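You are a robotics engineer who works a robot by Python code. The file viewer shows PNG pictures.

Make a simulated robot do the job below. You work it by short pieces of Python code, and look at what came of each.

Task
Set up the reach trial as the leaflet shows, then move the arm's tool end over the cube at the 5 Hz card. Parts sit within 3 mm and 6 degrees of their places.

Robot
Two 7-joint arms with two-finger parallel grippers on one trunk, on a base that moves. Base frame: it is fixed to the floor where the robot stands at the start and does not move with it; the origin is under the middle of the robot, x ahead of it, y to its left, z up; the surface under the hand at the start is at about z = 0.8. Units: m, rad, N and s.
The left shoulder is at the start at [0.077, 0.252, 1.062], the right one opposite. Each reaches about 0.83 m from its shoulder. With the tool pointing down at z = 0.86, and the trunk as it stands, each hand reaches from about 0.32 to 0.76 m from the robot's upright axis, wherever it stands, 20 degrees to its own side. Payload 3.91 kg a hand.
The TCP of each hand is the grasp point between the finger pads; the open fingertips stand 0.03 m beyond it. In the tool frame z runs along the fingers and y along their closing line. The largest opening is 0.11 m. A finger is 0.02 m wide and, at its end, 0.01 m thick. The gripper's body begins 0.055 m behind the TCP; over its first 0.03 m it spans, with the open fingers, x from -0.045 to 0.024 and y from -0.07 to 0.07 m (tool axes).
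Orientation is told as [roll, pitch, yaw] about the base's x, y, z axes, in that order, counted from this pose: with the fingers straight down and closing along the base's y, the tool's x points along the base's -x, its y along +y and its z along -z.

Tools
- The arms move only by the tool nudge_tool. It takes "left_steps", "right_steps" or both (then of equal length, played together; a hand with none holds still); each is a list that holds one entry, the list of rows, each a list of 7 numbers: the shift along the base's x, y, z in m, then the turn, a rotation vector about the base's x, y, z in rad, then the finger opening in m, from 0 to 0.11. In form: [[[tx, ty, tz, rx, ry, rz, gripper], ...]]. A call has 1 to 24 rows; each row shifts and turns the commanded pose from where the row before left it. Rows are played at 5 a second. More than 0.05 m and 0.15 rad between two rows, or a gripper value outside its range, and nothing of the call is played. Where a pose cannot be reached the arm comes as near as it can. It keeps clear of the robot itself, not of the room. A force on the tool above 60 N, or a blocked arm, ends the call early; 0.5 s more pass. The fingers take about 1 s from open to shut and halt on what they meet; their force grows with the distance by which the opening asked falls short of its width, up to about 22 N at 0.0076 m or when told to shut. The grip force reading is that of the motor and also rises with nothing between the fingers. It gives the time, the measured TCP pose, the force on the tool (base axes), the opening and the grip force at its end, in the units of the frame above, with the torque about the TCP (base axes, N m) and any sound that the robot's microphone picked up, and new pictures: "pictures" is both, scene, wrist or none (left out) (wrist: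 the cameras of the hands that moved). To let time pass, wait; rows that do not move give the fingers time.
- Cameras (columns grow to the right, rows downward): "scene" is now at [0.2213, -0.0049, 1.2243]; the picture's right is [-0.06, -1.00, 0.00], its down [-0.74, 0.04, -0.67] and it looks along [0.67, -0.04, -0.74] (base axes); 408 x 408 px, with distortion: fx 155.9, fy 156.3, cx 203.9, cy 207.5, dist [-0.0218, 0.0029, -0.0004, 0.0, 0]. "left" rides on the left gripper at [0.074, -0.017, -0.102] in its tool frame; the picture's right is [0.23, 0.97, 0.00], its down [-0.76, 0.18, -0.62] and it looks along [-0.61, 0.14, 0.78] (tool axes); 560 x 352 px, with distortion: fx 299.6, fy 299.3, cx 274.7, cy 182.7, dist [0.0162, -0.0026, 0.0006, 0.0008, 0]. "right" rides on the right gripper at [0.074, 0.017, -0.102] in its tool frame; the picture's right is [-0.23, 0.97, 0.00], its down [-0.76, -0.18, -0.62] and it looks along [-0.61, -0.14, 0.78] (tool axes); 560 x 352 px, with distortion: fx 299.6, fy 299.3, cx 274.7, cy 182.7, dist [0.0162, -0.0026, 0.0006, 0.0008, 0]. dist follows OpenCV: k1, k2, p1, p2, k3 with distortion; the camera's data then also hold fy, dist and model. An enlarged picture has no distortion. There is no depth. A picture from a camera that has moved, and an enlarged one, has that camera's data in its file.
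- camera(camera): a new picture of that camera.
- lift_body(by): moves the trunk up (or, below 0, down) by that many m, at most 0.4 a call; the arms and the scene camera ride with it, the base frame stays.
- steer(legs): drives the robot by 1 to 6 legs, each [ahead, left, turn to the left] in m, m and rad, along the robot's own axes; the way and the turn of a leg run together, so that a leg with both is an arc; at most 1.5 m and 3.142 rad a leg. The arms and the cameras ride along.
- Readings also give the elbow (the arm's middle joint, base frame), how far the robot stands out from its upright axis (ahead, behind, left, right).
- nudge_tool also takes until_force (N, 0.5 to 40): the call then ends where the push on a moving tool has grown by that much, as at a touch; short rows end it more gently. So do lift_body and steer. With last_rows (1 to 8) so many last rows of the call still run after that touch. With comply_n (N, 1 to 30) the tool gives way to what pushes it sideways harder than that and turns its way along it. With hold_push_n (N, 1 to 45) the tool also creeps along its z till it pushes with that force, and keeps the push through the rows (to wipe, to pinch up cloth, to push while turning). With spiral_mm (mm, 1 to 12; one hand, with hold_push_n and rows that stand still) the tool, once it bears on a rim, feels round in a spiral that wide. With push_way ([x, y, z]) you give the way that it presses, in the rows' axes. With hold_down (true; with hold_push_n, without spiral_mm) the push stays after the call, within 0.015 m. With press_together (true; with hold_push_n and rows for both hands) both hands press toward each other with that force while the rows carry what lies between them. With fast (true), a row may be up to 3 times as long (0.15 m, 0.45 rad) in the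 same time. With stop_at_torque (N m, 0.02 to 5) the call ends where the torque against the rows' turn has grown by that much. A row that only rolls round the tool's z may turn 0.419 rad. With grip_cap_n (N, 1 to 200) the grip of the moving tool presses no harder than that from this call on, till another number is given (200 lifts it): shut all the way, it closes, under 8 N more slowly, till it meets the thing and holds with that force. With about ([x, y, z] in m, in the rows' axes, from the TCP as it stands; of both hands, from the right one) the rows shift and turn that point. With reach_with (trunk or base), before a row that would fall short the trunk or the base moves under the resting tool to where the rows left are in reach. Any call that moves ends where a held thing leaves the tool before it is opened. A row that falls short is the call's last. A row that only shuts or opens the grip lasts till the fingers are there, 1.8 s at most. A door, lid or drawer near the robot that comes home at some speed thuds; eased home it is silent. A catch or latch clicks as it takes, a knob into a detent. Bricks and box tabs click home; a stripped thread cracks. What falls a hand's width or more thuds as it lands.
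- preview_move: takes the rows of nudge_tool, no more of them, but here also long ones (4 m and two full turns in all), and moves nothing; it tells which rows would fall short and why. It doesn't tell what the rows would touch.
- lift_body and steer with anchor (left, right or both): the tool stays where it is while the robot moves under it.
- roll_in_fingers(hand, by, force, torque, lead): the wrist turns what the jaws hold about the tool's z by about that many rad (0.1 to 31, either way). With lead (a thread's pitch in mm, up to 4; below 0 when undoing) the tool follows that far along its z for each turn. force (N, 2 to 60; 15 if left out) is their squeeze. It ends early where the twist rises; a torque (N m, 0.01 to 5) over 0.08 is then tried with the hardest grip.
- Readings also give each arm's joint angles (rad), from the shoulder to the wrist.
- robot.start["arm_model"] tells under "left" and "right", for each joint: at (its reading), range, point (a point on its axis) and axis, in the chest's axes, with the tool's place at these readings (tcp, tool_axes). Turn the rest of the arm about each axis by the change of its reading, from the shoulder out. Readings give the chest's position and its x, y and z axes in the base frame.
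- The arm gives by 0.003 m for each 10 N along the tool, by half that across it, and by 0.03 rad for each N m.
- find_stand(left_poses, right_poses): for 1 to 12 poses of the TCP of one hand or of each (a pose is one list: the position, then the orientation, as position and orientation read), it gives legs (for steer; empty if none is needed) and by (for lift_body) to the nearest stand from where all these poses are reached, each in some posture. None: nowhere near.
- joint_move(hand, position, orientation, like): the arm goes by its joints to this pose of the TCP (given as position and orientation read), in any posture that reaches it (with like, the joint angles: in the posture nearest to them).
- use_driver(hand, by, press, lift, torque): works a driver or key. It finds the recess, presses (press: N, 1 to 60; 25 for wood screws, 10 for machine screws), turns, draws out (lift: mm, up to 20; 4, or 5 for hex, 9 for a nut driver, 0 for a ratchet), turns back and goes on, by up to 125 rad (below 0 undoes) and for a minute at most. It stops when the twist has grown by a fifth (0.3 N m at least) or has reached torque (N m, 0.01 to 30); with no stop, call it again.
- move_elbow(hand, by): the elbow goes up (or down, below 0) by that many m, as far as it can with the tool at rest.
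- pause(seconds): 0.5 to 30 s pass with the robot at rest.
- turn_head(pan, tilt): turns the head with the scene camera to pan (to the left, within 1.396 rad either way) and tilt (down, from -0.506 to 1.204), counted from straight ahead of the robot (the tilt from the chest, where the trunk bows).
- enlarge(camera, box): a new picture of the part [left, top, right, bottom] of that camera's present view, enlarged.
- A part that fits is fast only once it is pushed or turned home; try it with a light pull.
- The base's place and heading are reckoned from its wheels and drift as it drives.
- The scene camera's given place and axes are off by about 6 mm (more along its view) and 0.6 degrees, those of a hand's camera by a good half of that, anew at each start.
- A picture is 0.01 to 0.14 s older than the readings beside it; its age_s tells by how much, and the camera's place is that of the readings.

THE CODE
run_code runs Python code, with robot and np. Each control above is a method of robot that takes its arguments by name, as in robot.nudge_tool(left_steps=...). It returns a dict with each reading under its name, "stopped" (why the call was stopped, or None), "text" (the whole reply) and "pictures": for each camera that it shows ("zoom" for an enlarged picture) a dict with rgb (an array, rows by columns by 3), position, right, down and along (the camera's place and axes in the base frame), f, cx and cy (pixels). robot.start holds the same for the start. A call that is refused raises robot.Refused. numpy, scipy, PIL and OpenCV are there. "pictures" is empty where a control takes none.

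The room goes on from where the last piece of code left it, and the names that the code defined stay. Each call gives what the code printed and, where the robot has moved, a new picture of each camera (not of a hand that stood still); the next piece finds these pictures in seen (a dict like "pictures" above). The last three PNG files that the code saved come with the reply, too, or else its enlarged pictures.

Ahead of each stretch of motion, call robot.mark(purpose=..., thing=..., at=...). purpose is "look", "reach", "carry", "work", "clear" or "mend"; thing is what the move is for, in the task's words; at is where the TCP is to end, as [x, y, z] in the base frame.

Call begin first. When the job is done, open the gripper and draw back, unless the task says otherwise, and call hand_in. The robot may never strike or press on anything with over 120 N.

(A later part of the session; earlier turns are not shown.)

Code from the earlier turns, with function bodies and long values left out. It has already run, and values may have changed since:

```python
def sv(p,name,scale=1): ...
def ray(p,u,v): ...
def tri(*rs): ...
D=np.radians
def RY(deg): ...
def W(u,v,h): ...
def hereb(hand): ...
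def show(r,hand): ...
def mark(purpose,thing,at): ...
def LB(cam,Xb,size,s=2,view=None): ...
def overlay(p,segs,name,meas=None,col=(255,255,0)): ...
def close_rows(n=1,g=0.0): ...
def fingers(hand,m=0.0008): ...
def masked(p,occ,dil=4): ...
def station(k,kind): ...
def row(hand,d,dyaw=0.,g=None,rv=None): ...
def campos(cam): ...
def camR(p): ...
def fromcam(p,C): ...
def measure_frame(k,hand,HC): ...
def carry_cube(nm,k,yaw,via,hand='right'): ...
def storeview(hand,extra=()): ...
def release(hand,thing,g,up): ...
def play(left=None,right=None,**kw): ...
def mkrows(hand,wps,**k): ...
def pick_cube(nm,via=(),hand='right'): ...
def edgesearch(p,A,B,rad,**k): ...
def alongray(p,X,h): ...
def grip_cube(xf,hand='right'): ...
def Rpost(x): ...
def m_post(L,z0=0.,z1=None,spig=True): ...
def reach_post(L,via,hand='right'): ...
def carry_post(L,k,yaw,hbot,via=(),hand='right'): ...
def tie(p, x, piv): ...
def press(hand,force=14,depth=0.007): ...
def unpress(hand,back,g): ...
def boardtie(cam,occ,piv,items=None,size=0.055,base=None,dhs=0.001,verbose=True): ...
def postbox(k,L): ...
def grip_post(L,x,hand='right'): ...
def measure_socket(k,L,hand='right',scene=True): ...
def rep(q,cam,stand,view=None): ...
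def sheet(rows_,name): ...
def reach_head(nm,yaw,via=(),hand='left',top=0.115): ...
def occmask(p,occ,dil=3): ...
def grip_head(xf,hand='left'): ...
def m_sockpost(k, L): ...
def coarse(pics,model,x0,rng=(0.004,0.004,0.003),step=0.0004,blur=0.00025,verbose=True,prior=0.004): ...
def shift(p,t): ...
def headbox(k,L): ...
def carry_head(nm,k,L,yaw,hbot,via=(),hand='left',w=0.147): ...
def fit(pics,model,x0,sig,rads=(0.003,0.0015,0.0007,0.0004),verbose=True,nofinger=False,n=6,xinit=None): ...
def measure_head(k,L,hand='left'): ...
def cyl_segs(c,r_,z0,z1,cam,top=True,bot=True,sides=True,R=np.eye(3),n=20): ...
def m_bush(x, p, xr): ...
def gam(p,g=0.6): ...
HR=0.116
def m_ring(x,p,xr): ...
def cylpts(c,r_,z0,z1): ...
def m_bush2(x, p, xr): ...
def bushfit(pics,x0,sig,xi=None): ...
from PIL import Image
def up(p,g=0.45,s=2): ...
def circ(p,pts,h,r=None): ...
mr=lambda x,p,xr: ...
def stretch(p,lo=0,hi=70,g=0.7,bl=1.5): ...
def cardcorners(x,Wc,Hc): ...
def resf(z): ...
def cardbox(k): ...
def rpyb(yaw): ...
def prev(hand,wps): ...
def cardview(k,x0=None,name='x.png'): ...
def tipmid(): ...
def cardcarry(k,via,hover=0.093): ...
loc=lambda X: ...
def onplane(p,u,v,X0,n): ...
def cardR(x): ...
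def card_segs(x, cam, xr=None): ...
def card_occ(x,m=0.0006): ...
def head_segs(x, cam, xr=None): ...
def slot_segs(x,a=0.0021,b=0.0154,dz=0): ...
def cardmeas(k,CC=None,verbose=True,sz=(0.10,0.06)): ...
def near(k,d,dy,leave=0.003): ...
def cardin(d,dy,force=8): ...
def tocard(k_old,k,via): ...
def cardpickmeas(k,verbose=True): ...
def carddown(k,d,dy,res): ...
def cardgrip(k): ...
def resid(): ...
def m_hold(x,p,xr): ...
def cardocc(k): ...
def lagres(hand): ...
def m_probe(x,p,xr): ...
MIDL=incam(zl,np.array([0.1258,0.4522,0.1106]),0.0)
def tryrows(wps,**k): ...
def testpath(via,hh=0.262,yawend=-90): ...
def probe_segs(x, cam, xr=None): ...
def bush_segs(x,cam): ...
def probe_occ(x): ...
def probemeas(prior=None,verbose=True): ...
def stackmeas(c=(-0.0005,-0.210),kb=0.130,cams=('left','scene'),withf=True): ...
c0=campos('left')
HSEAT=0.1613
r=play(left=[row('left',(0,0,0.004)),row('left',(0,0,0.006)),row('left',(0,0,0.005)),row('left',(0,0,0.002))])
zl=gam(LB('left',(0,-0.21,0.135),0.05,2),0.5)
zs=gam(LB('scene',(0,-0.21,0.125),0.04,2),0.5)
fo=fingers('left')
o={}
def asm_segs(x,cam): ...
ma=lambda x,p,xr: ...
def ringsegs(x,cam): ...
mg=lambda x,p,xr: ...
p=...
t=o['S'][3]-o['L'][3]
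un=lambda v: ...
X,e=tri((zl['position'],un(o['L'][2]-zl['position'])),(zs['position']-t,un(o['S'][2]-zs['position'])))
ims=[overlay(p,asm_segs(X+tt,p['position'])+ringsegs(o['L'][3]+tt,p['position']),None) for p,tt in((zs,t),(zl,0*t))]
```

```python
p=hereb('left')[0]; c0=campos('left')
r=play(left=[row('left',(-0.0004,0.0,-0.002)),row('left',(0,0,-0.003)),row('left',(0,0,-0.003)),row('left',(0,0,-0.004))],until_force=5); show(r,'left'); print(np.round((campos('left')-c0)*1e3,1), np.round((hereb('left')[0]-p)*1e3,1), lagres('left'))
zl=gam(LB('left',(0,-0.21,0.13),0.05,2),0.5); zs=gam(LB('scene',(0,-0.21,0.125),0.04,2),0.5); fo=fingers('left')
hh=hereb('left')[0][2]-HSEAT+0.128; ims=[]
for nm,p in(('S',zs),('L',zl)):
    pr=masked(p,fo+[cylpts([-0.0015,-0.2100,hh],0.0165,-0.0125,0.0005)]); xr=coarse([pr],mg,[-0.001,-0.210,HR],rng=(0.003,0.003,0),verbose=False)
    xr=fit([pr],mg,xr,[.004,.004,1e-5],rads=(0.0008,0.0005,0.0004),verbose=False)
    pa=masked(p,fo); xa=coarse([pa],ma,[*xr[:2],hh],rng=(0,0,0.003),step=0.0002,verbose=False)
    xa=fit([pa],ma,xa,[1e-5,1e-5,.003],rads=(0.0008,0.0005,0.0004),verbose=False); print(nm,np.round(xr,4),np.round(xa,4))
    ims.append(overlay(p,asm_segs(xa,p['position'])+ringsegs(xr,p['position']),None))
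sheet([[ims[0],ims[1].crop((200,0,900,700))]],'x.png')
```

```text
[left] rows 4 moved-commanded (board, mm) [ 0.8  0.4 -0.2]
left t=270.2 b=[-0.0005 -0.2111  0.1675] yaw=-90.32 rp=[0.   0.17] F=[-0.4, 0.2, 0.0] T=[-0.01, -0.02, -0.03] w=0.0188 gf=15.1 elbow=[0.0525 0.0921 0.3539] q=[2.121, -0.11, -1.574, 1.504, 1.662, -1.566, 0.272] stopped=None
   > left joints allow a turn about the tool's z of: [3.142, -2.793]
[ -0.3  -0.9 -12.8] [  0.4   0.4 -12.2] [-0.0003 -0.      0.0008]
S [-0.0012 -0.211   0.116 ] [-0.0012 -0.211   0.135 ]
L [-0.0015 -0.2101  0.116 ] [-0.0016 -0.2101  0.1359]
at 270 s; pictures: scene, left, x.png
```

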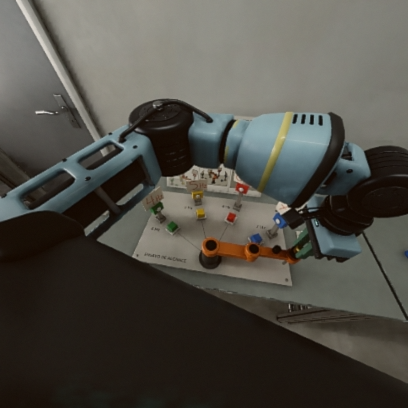

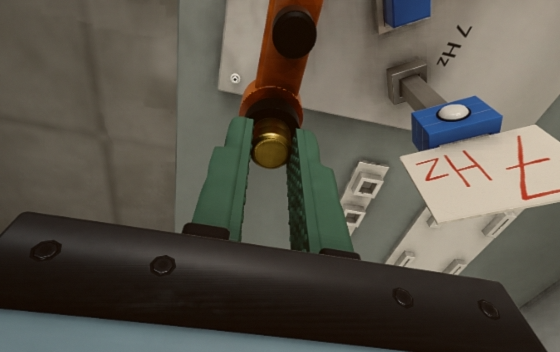

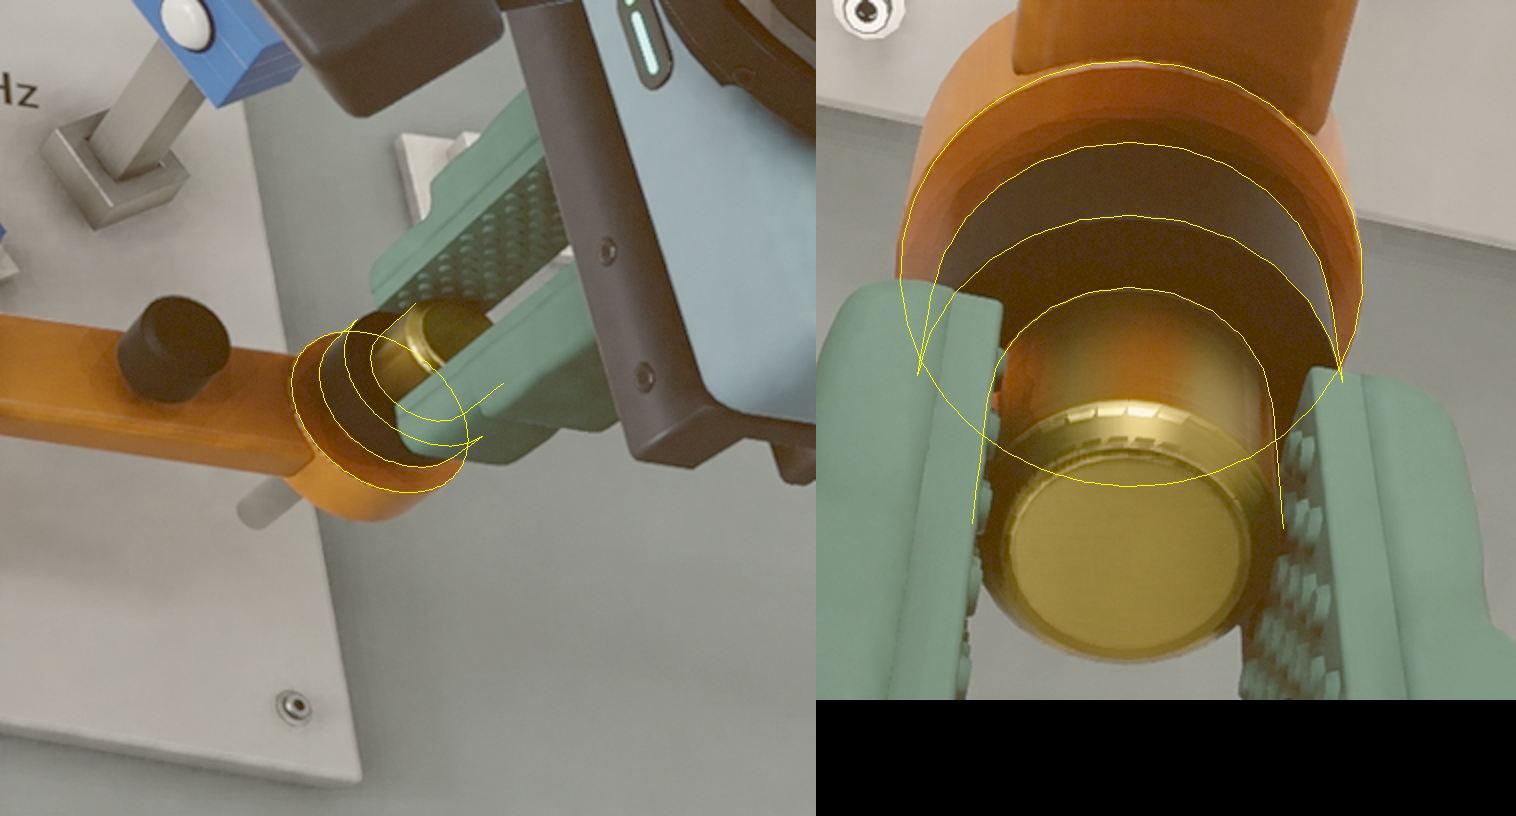

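```python
p=hereb('left')[0]; c0=campos('left')
r=play(left=[row('left',(0,0,-0.0025))]*3+[row('left',(0,0,-0.002)),row('left',(0,0,-0.001)),row('left',(0,0,0)),row('left',(0,0,0))]); show(r,'left'); print(np.round((campos('left')-c0)*1e3,1), np.round((hereb('left')[0]-p)*1e3,1))
print([l for l in r['text'].split('\n') if 'heard' in l or 'mean' in l])
stackmeas(kb=0.1285)
```

```text
[left] rows 7 moved-commanded (board, mm) [-0.7 -0.   4.1]
left t=271.7 b=[-0.0012 -0.2111  0.1611] yaw=-90.32 rp=[0.06 0.06] F=[-0.6, 0.8, 6.9] T=[-0.01, 0.0, -0.04] w=0.0188 gf=14.7 elbow=[0.054  0.0936 0.3534] q=[2.108, -0.108, -1.583, 1.506, 1.649, -1.559, 0.274] stopped=None
   > left joints allow a turn about the tool's z of: [3.142, -2.793]
[-0.9  0.9 -5.8] [-0.7 -0.  -6.4]
['left_mean force: [0.34, 0.97, 7.66]', 'right_mean force: [-0.18, 0.07, 0.16]']
left ring [-0.0026 -0.2102] bush top 0.1287 knob bottom [-0.0024 -0.21    0.1294] gap mm 0.67
scene ring [-0.0014 -0.211 ] bush top 0.1282 knob bottom [-0.0013 -0.2109  0.1284] gap mm 0.19
at 272 s; pictures: scene, left, x.png
```

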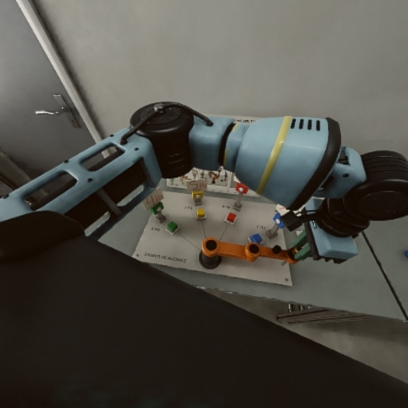

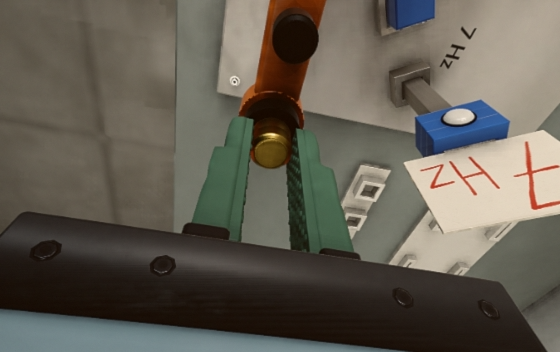

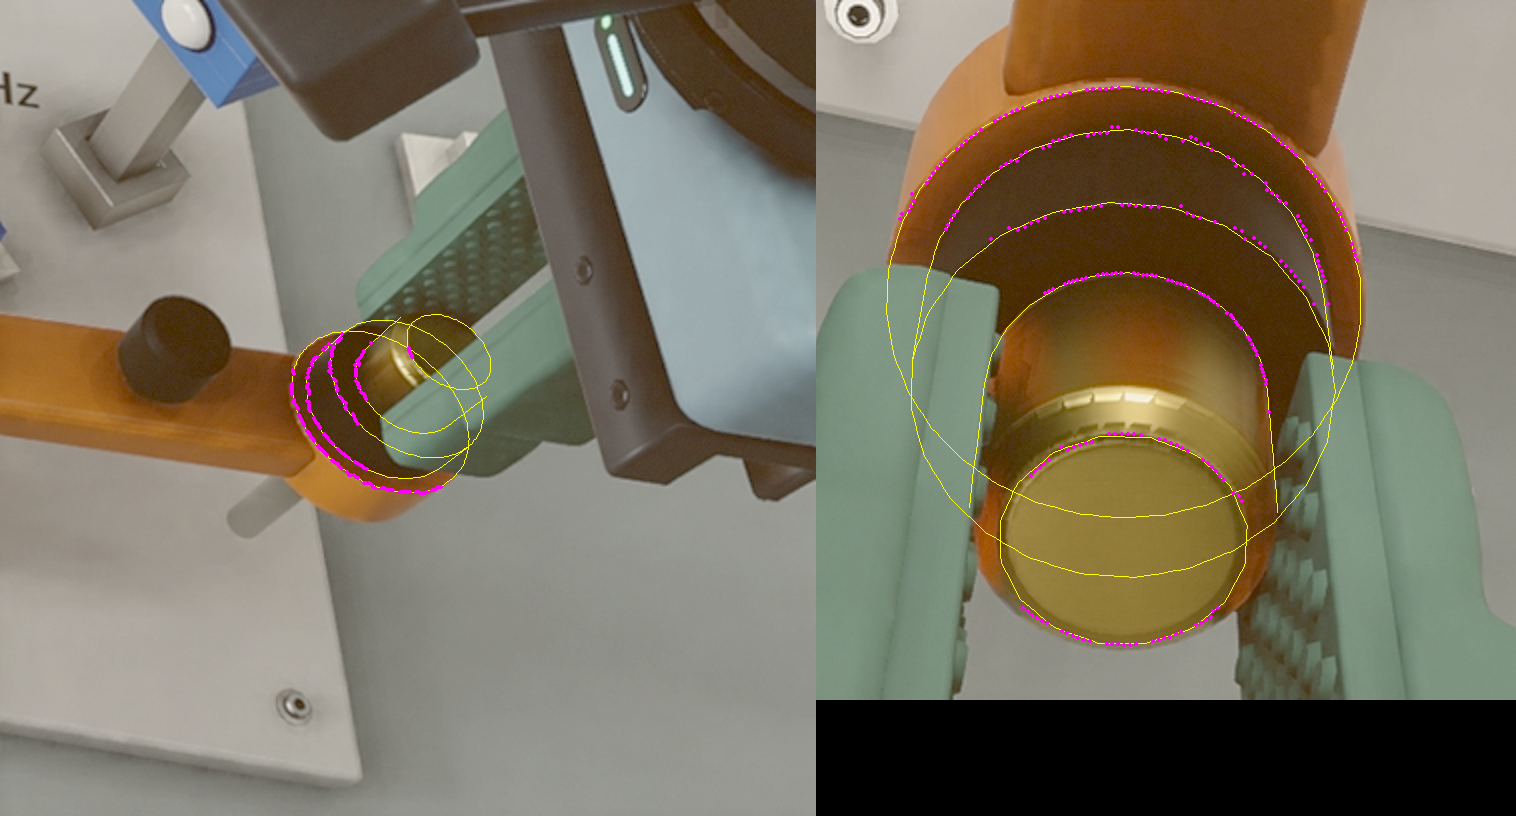

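```python
p=hereb('left')[0]; c0=campos('left')
r=play(left=[row('left',(0,0,-0.0015))]*3+[row('left',(0,0,0)),row('left',(0,0,0))]); show(r,'left'); print(np.round((campos('left')-c0)*1e3,1), np.round((hereb('left')[0]-p)*1e3,1))
print([l for l in r['text'].split('\n') if 'heard' in l or 'mean' in l])
stackmeas(kb=0.1285)
```

```text
[left] rows 5 moved-commanded (board, mm) [0.6 0.5 3.4]
left t=272.9 b=[-0.0006 -0.2107  0.16  ] yaw=-90.14 rp=[0.23 0.  ] F=[-0.3, 0.9, 12.5] T=[0.03, 0.0, 0.03] w=0.0196 gf=12.7 elbow=[0.054  0.0948 0.3529] q=[2.105, -0.108, -1.585, 1.511, 1.642, -1.552, 0.278] stopped=None
   > left joints allow a turn about the tool's z of: [3.142, -2.793]
[ 0.5  0.8 -3. ] [ 0.6  0.5 -1.1]
['left_mean force: [0.18, 1.16, 12.65]', 'right_mean force: [-0.07, 0.34, -0.23]']
left ring [-0.0017 -0.2097] bush top 0.1286 knob bottom [-0.0016 -0.2095  0.1292] gap mm 0.63
scene ring [-0.0018 -0.211 ] bush top 0.1283 knob bottom [-0.0017 -0.211   0.1284] gap mm 0.14
at 273 s; pictures: scene, x.png
```

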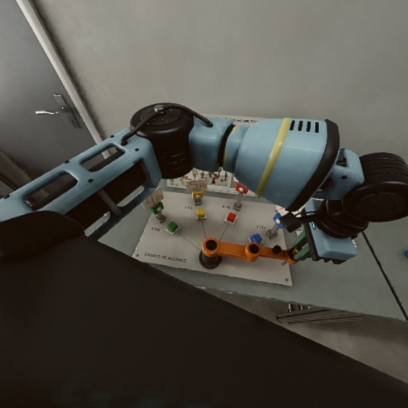

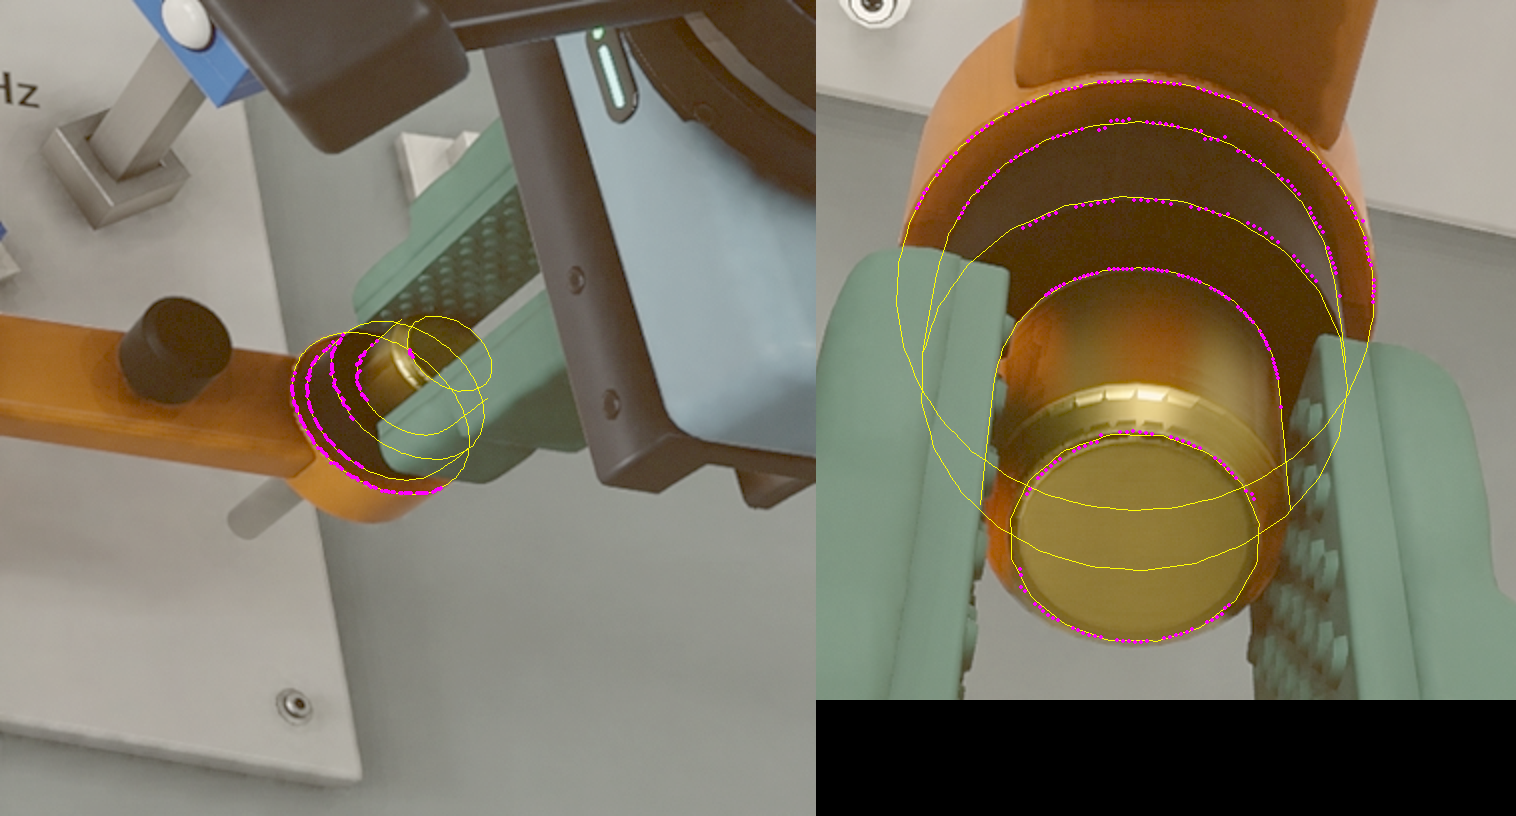

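```python
p=hereb('left')[0]; c0=campos('left')
r=play(left=[row('left',(0,0,-0.0015))]*3+[row('left',(0,0,0)),row('left',(0,0,0))]); show(r,'left'); print(np.round((campos('left')-c0)*1e3,1), np.round((hereb('left')[0]-p)*1e3,1))
print([l for l in r['text'].split('\n') if 'heard' in l or 'mean' in l])
stackmeas(kb=0.1285)
```

```text
[left] rows 5 moved-commanded (board, mm) [-0.6 -0.4  1.1]
left t=274.0 b=[-0.0012 -0.211   0.1566] yaw=-90.14 rp=[0.11 0.  ] F=[0.2, 1.7, 16.5] T=[0.07, 0.1, 0.06] w=0.0195 gf=12.8 elbow=[0.054  0.0915 0.3496] q=[2.098, -0.108, -1.588, 1.508, 1.639, -1.55, 0.276] stopped=None
   > left joints allow a turn about the tool's z of: [3.142, -2.793]
   > heard: snap
[-0.4  0.2 -4.5] [-0.6 -0.4 -3.4]
['left_mean force: [-0.34, 0.88, 15.54]', 'right_mean force: [0.02, -0.2, 0.37]', 'heard: snap']
left ring [-0.0024 -0.2085] bush top 0.1286 knob bottom [-0.0023 -0.2087  0.1282] gap mm -0.36
scene ring [-0.0015 -0.211 ] bush top 0.1282 knob bottom [-0.0015 -0.2109  0.1284] gap mm 0.22
at 274 s; pictures: scene, x.png
```

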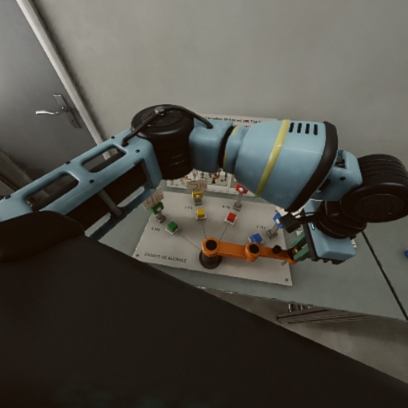

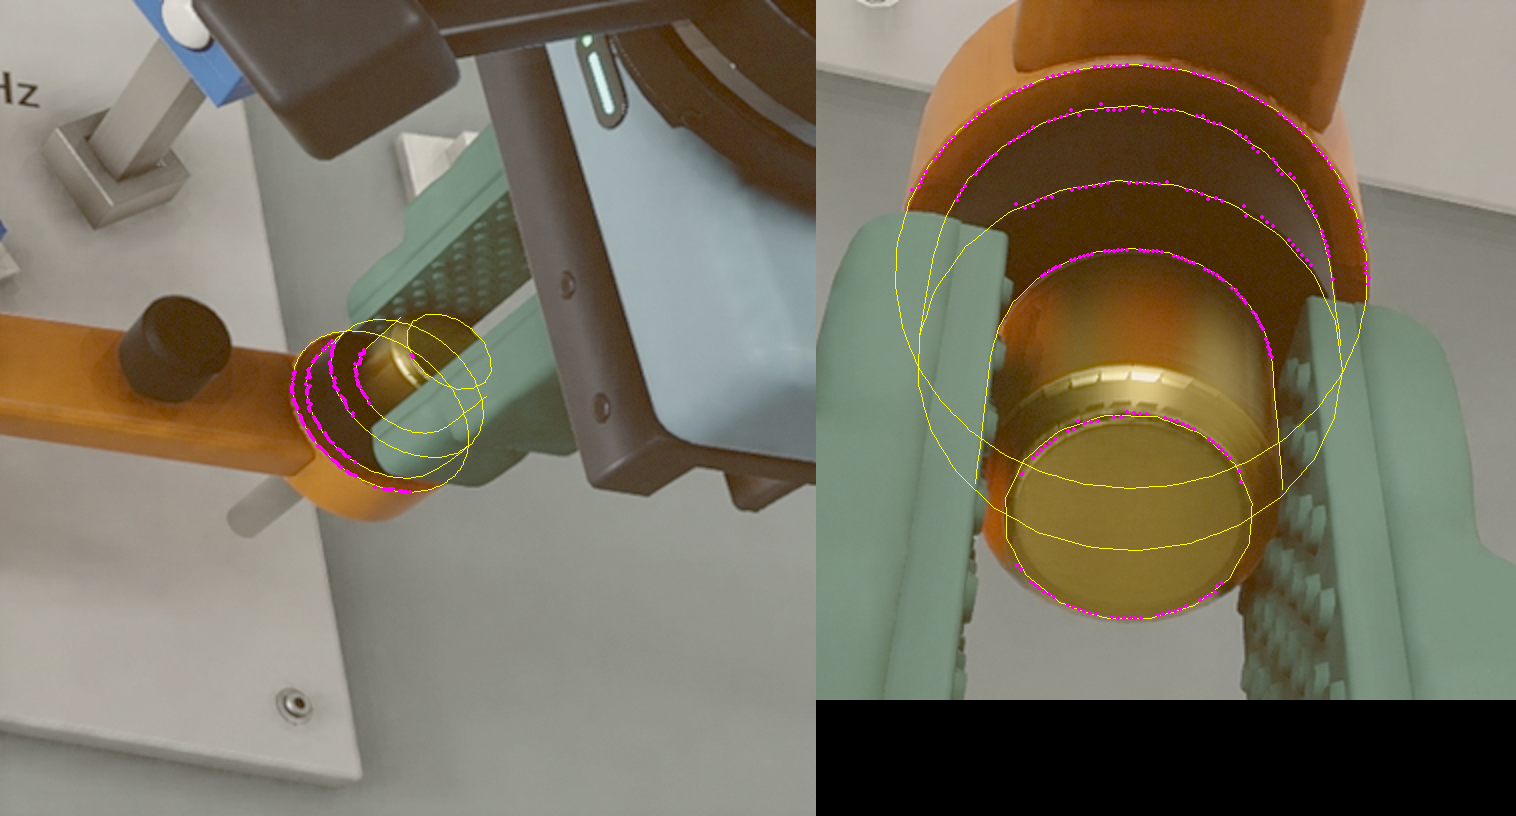

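```python
p=hereb('left')[0]; c0=campos('left')
mark('work','probe',W(p[0],p[1],p[2]+0.001))
def meanF(r,hand='left'): return np.array(eval([l for l in r['text'].split('\n') if l.startswith(hand+'_mean force')][0].split(':')[1]))
r=play(left=[row('left',(0,-0.0002,0.0025)),row('left',(0,-0.0002,0.0025)),row('left',(0,0,0.002)),row('left',(0,0,0)),row('left',(0,0,0))]); show(r,'left'); print(np.round((campos('left')-c0)*1e3,1), meanF(r))
```

```text
[left] rows 5 moved-commanded (board, mm) [-0.1  0.5 -6.9]
left t=275.1 b=[-0.0014 -0.211   0.1567] yaw=-90.26 rp=[0.11 0.11] F=[-0.8, 3.6, 1.1] T=[0.03, 0.05, 0.01] w=0.0192 gf=13.3 elbow=[0.0552 0.0912 0.3486] q=[2.098, -0.11, -1.587, 1.508, 1.641, -1.553, 0.278] stopped=None
   > left joints allow a turn about the tool's z of: [3.142, -2.793]
[ 0.8 -0.7  2.5] [0.64 3.12 1.79]
at 275 s; pictures: scene
```

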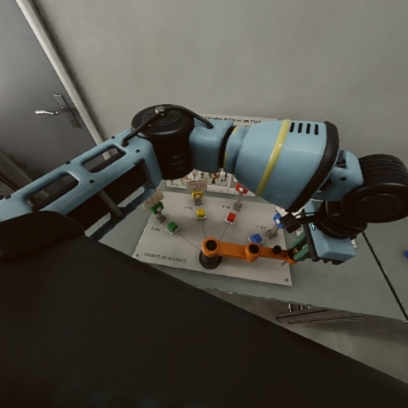

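```python
p=hereb('left')[0]; c0=campos('left')
r=play(left=[row('left',(0,0.0004,0.001)),row('left',(0,0,0.0008)),row('left',(0,0,0)),row('left',(0,0,0))]); show(r,'left'); print(np.round((campos('left')-c0)*1e3,1), meanF(r))
stackmeas(kb=0.1285)
```

```text
[left] rows 4 moved-commanded (board, mm) [ 0.1 -0.4 -1.8]
left t=276.0 b=[-0.0013 -0.2109  0.1567] yaw=-90.26 rp=[0.11 0.  ] F=[-1.1, -0.1, -6.0] T=[-0.02, 0.05, 0.06] w=0.0192 gf=13.0 elbow=[0.0561 0.0915 0.3496] q=[2.098, -0.108, -1.587, 1.511, 1.639, -1.553, 0.279] stopped=None
   > left joints allow a turn about the tool's z of: [3.142, -2.793]
[ 0.   0.2 -0.1] [-0.52  0.2  -5.76]
left ring [-0.0012 -0.2098] bush top 0.1278 knob bottom [-0.0012 -0.2094  0.1294] gap mm 1.55
scene ring [-0.0017 -0.2111] bush top 0.1281 knob bottom [-0.0016 -0.211   0.1282] gap mm 0.11
at 276 s; pictures: scene, x.png
```

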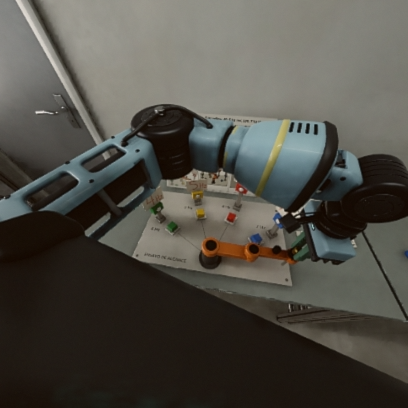

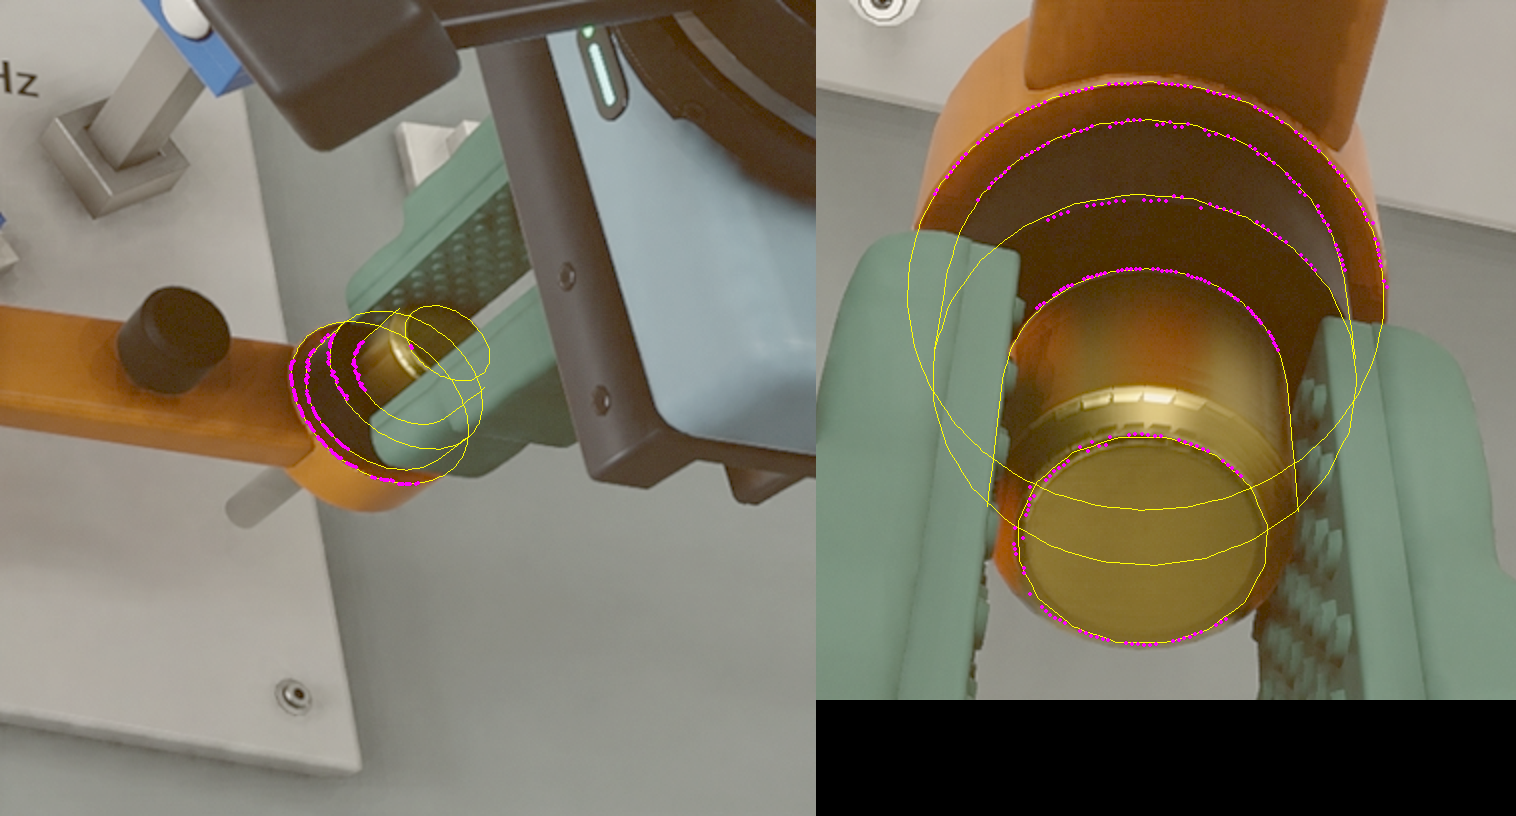

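```python
zk=gam(LB('left',(0,-0.162,0.128),0.04,2),0.5); zks=gam(LB('scene',(0,-0.15,0.12),0.05,2),0.55)
mk=lambda x,p,xr:cyl_segs(x[:3],x[3],-x[4],-0.0015,p['position'],top=False,n=24)+cyl_segs(x[:3],x[3]-0.0015,0,0,p['position'],bot=False,sides=False,n=16)
ims=[]
for p in(zks,zk):
    x=coarse([p],mk,[-0.001,-0.162,0.139,0.0095,0.025],rng=(0.004,0.004,0)); x=fit([p],mk,x,[.004,.004,.0005,.002,.003],rads=(0.0015,0.001,0.0006,0.0004))
    ims.append(overlay(p,mk(x,p,x),None,fit.meas[0]))
xk=x; M=fromcam(zk,MIDL)[0]; print('tips',M,'knob-tips',np.round((xk[:3]-M)*1e3,1))
sheet([[ims[0],ims[1].crop((200,0,900,700))]],'x.png')
L1,L2,LK_=0.110,0.100,0.052
def toyfk(q1,q2):
    E=L1*np.array([np.cos(q1),np.sin(q1)]); f=np.array([np.cos(q1+q2),np.sin(q1+q2)]); return E,E+LK_*f,E+L2*f
def toyik(T):
    q2=np.arccos((T@T-L1**2-L2**2)/(2*L1*L2)); return np.arctan2(T[1],T[0])-np.arctan2(L2*np.sin(q2),L1+L2*np.cos(q2)),q2
TG=station(5,'F')[0]; qf=toyik(TG); print(TG,np.degrees(qf),toyfk(*qf))
Q=[(-90,0),(-90,24),(-90,48),(-88,72),(-70,76),(-50,76),(-30,74),tuple(np.degrees(qf))]
print(prev('left',[(W(*toyfk(D(a),D(b))[1],0.150),RY(a+b)) for a,b in Q]))
```

```text
coarse [-0.4 -1.6  0. ] score 0.415 median 0.268 n 68
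fit [-0.0016 -0.1635  0.139   0.0089  0.0263] n 153 med|r| mm 0.170 inl 113
   coarse [ 0.  -0.8  0. ] score 0.527 median 0.305 n 62
fit [-0.0012 -0.1623  0.139   0.0095  0.0215] n 167 med|r| mm 0.049 inl 157
tips [-0.0008 -0.2106  0.1265] knob-tips [-0.4 48.4 12.4]
[0.1599 0.0581] [-14.0044  71.9086] (array([ 0.1067, -0.0266]), array([0.1344, 0.0174]), array([0.1599, 0.0581]))
every row is in reach
at 276 s; pictures: scene, x.png
```

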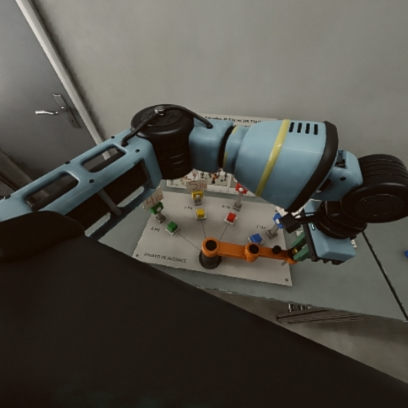

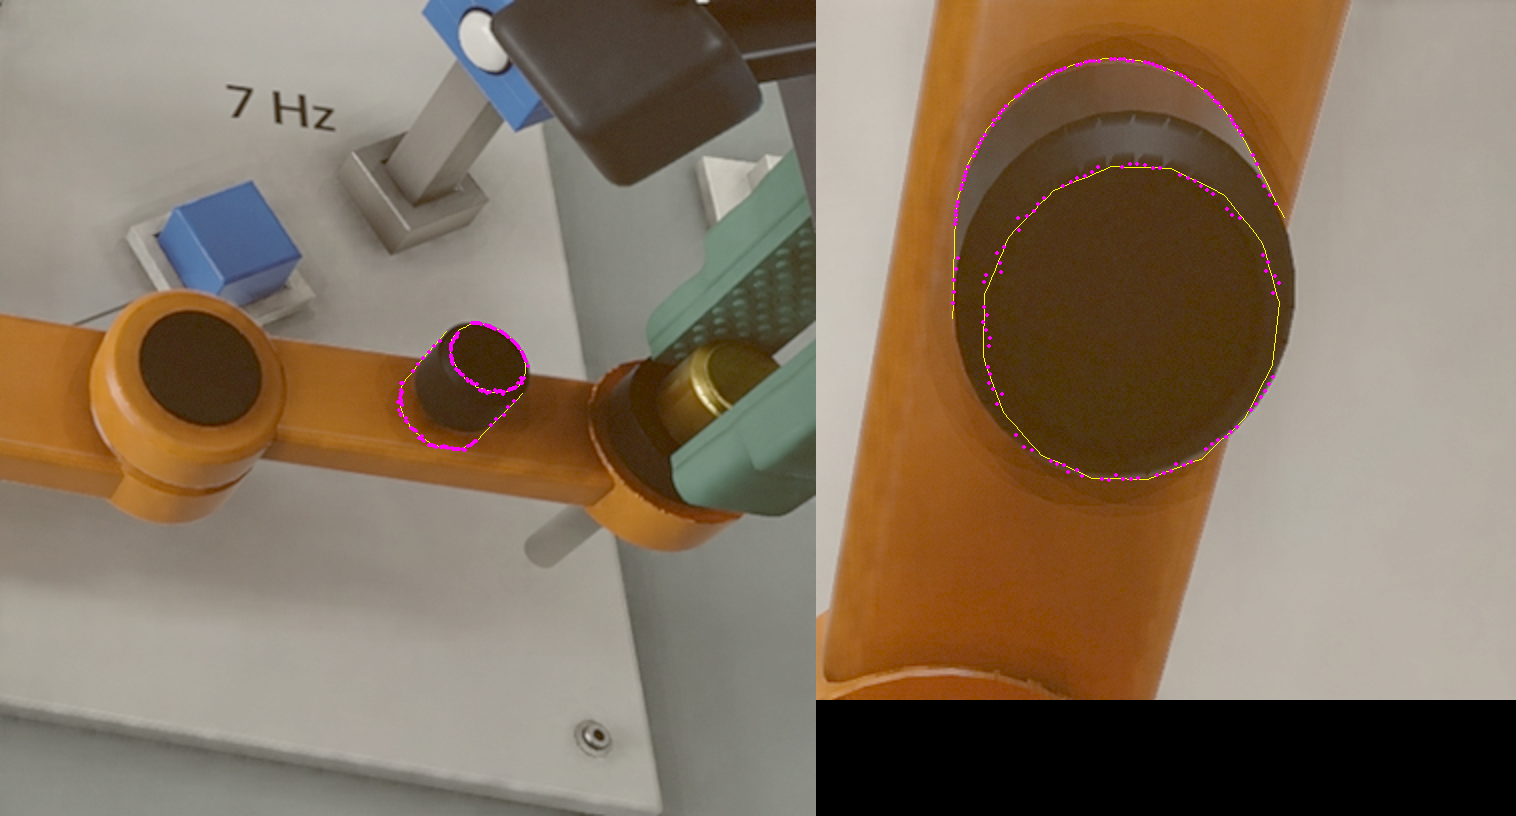

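```python
t=np.array([-0.0017,-0.2111,0])-np.array([-0.0012,-0.2098,0])
zks2=shift(zks,-t)
def mk(x,p,xr):
    cam=p['position']; S=cyl_segs(x[:3],x[3],-x[4],-x[5],cam,top=False,n=24)
    d=cam-np.array(xr[:3]); az=np.arctan2(d[1],d[0]); tt=np.linspace(az+np.pi/2+0.1,az+3*np.pi/2-0.1,10); Q_=lambda a_:np.array(x[:3])+[x[3]*np.cos(a_),x[3]*np.sin(a_),-x[5]]
    return S+[(Q_(a_),Q_(b_)) for a_,b_ in zip(tt[:-1],tt[1:])]
X,e=tri(ray(zks2,489,356),ray(zk,1133-816+200,318)); print(X,e)
xk=fit([zk,zks2],mk,[*X,0.009,0.018,0.002],[.003,.003,.004,.001,.003,1e-5],rads=(0.0015,0.001,0.0006,0.0004))
ims=[overlay(p,mk(xk,p,xk),None,m) for p,m in zip([zk,zks2],fit.meas)]
sheet([[ims[1],ims[0].crop((200,0,900,700))]],'x.png'); print('knob-tips',np.round((xk[:3]-M)*1e3,1))
```

```text
[-0.0015 -0.1614  0.141 ] [0.00021977402078252894, 0.00021977402078247958]
fit [-0.0018 -0.1612  0.1401  0.0092  0.0162  0.002 ] n 266 med|r| mm 0.073 inl 234
knob-tips [-1.  49.4 13.6]
at 276 s; pictures: x.png
```

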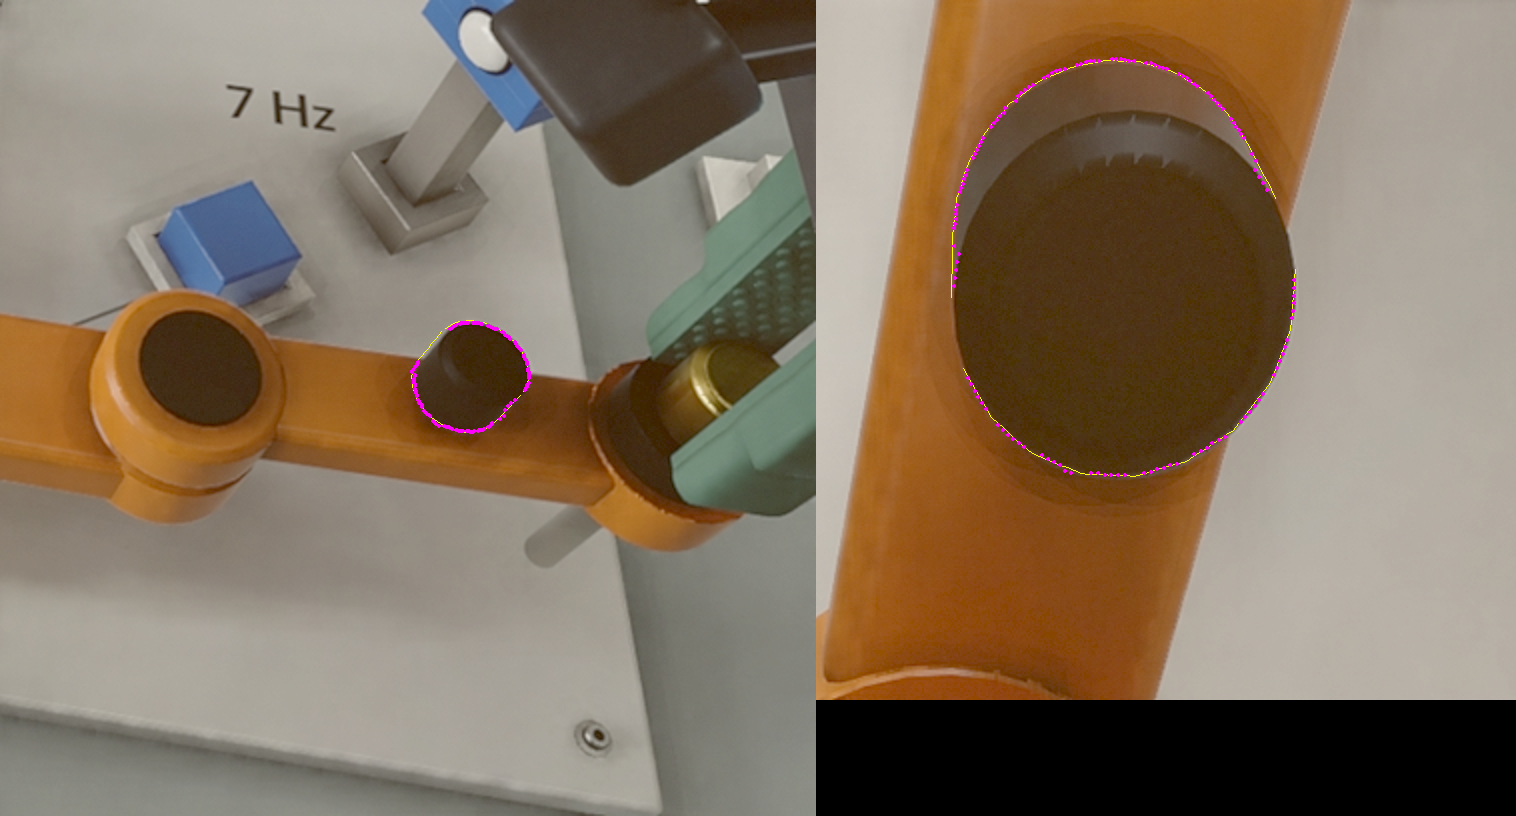

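```python
p=hereb('left')[0]
mark('clear','probe',W(p[0],p[1],p[2]+0.005))
r=play(left=close_rows(1,0.036)); show(r,'left')
mark('reach',"arm's knob",W(p[0]-0.0007,p[1]+0.0494,p[2]-0.0045))
rows=[row('left',(0,0.001,0.003)),row('left',(-0.0002,0.011,0.001)),row('left',(-0.0003,0.018,0)),row('left',(-0.0002,0.013,-0.003)),row('left',(0,0.0054,-0.0045)),row('left',(0,0.001,-0.0027))]
r=play(left=rows); show(r,'left')
zk=gam(LB('left',(0,-0.168,0.128),0.055,2),0.5); zks=gam(LB('scene',(0,-0.16,0.12),0.06,2),0.55)
pk=masked(zk,fingers('left'))
x=coarse([pk],mk,xk,rng=(0.003,0.003,0)); x=fit([pk],mk,x,[.003,.003,.001,1e-5,1e-5,1e-5],rads=(0.001,0.0006,0.0004))
M=fromcam(zk,MIDL)[0]; print('knob-tips',np.round((x[:3]-M)*1e3,1),'lag',lagres('left'))
sheet([[Image.fromarray(zks['rgb']),overlay(pk,mk(x,pk,x),None,fit.meas[0]).crop((200,0,900,700))]],'x.png')
```

```text
[left] rows 1 moved-commanded (board, mm) [-1.1  0.9  0.6]
left t=277.5 b=[-0.0024 -0.21    0.1573] yaw=-90.37 rp=[0.11 0.  ] F=[-0.1, 0.8, -0.9] T=[-0.01, 0.0, 0.0] w=0.0363 gf=0.2 elbow=[0.0581 0.0902 0.3501] q=[2.091, -0.108, -1.592, 1.508, 1.635, -1.548, 0.276] stopped=None
   > left joints allow a turn about the tool's z of: [3.142, -2.793]
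   > heard: pop
   [left] rows 6 moved-commanded (board, mm) [ 0.7 -1.1  0.5]
left t=279.3 b=[-0.0024 -0.1617  0.1516] yaw=-90.26 rp=[0.17 0.  ] F=[-0.2, 0.2, 0.5] T=[0.02, 0.03, -0.02] w=0.0363 gf=0.1 elbow=[0.0718 0.1365 0.3492] q=[2.075, 0.037, -1.593, 1.714, 1.616, -1.545, 0.335] stopped=None
   > left joints allow a turn about the tool's z of: [3.316, -2.618]
   > heard: click
   coarse [-3.   1.8  0. ] score 0.236 median 0.182 n 48
fit [-0.0047 -0.1593  0.1403  0.0092  0.0162  0.002 ] n 92 med|r| mm 0.166 inl 78
knob-tips [-2.2  2.3 20.6] lag [0.0005 0.0001 0.0005]
at 279 s; pictures: scene, left, x.png
```

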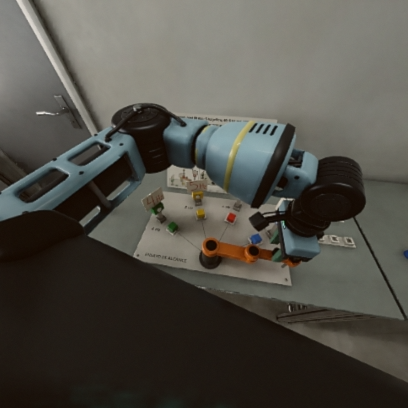

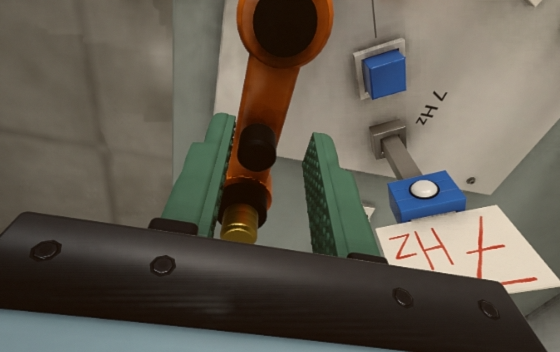

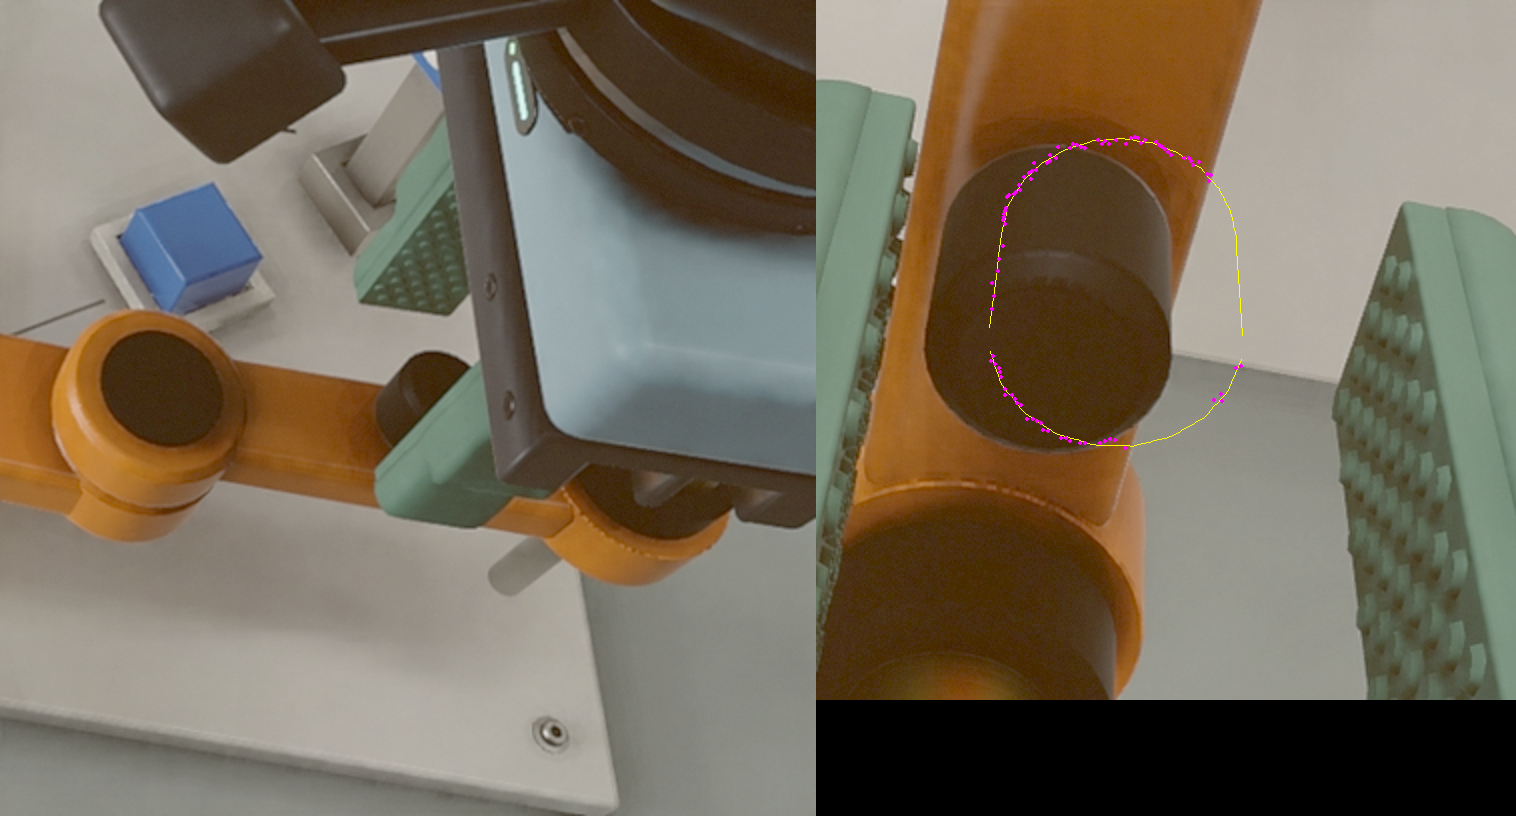

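```python
zl=gam(LB('left',(-0.010,-0.205,0.128),0.06,2),0.5); zs=gam(LB('scene',(-0.01,-0.21,0.10),0.04,2),0.55)
sv(zl,'x.png'); sv(zs,'y.png')
```

```text
at 279 s; pictures: x.png, y.png
```

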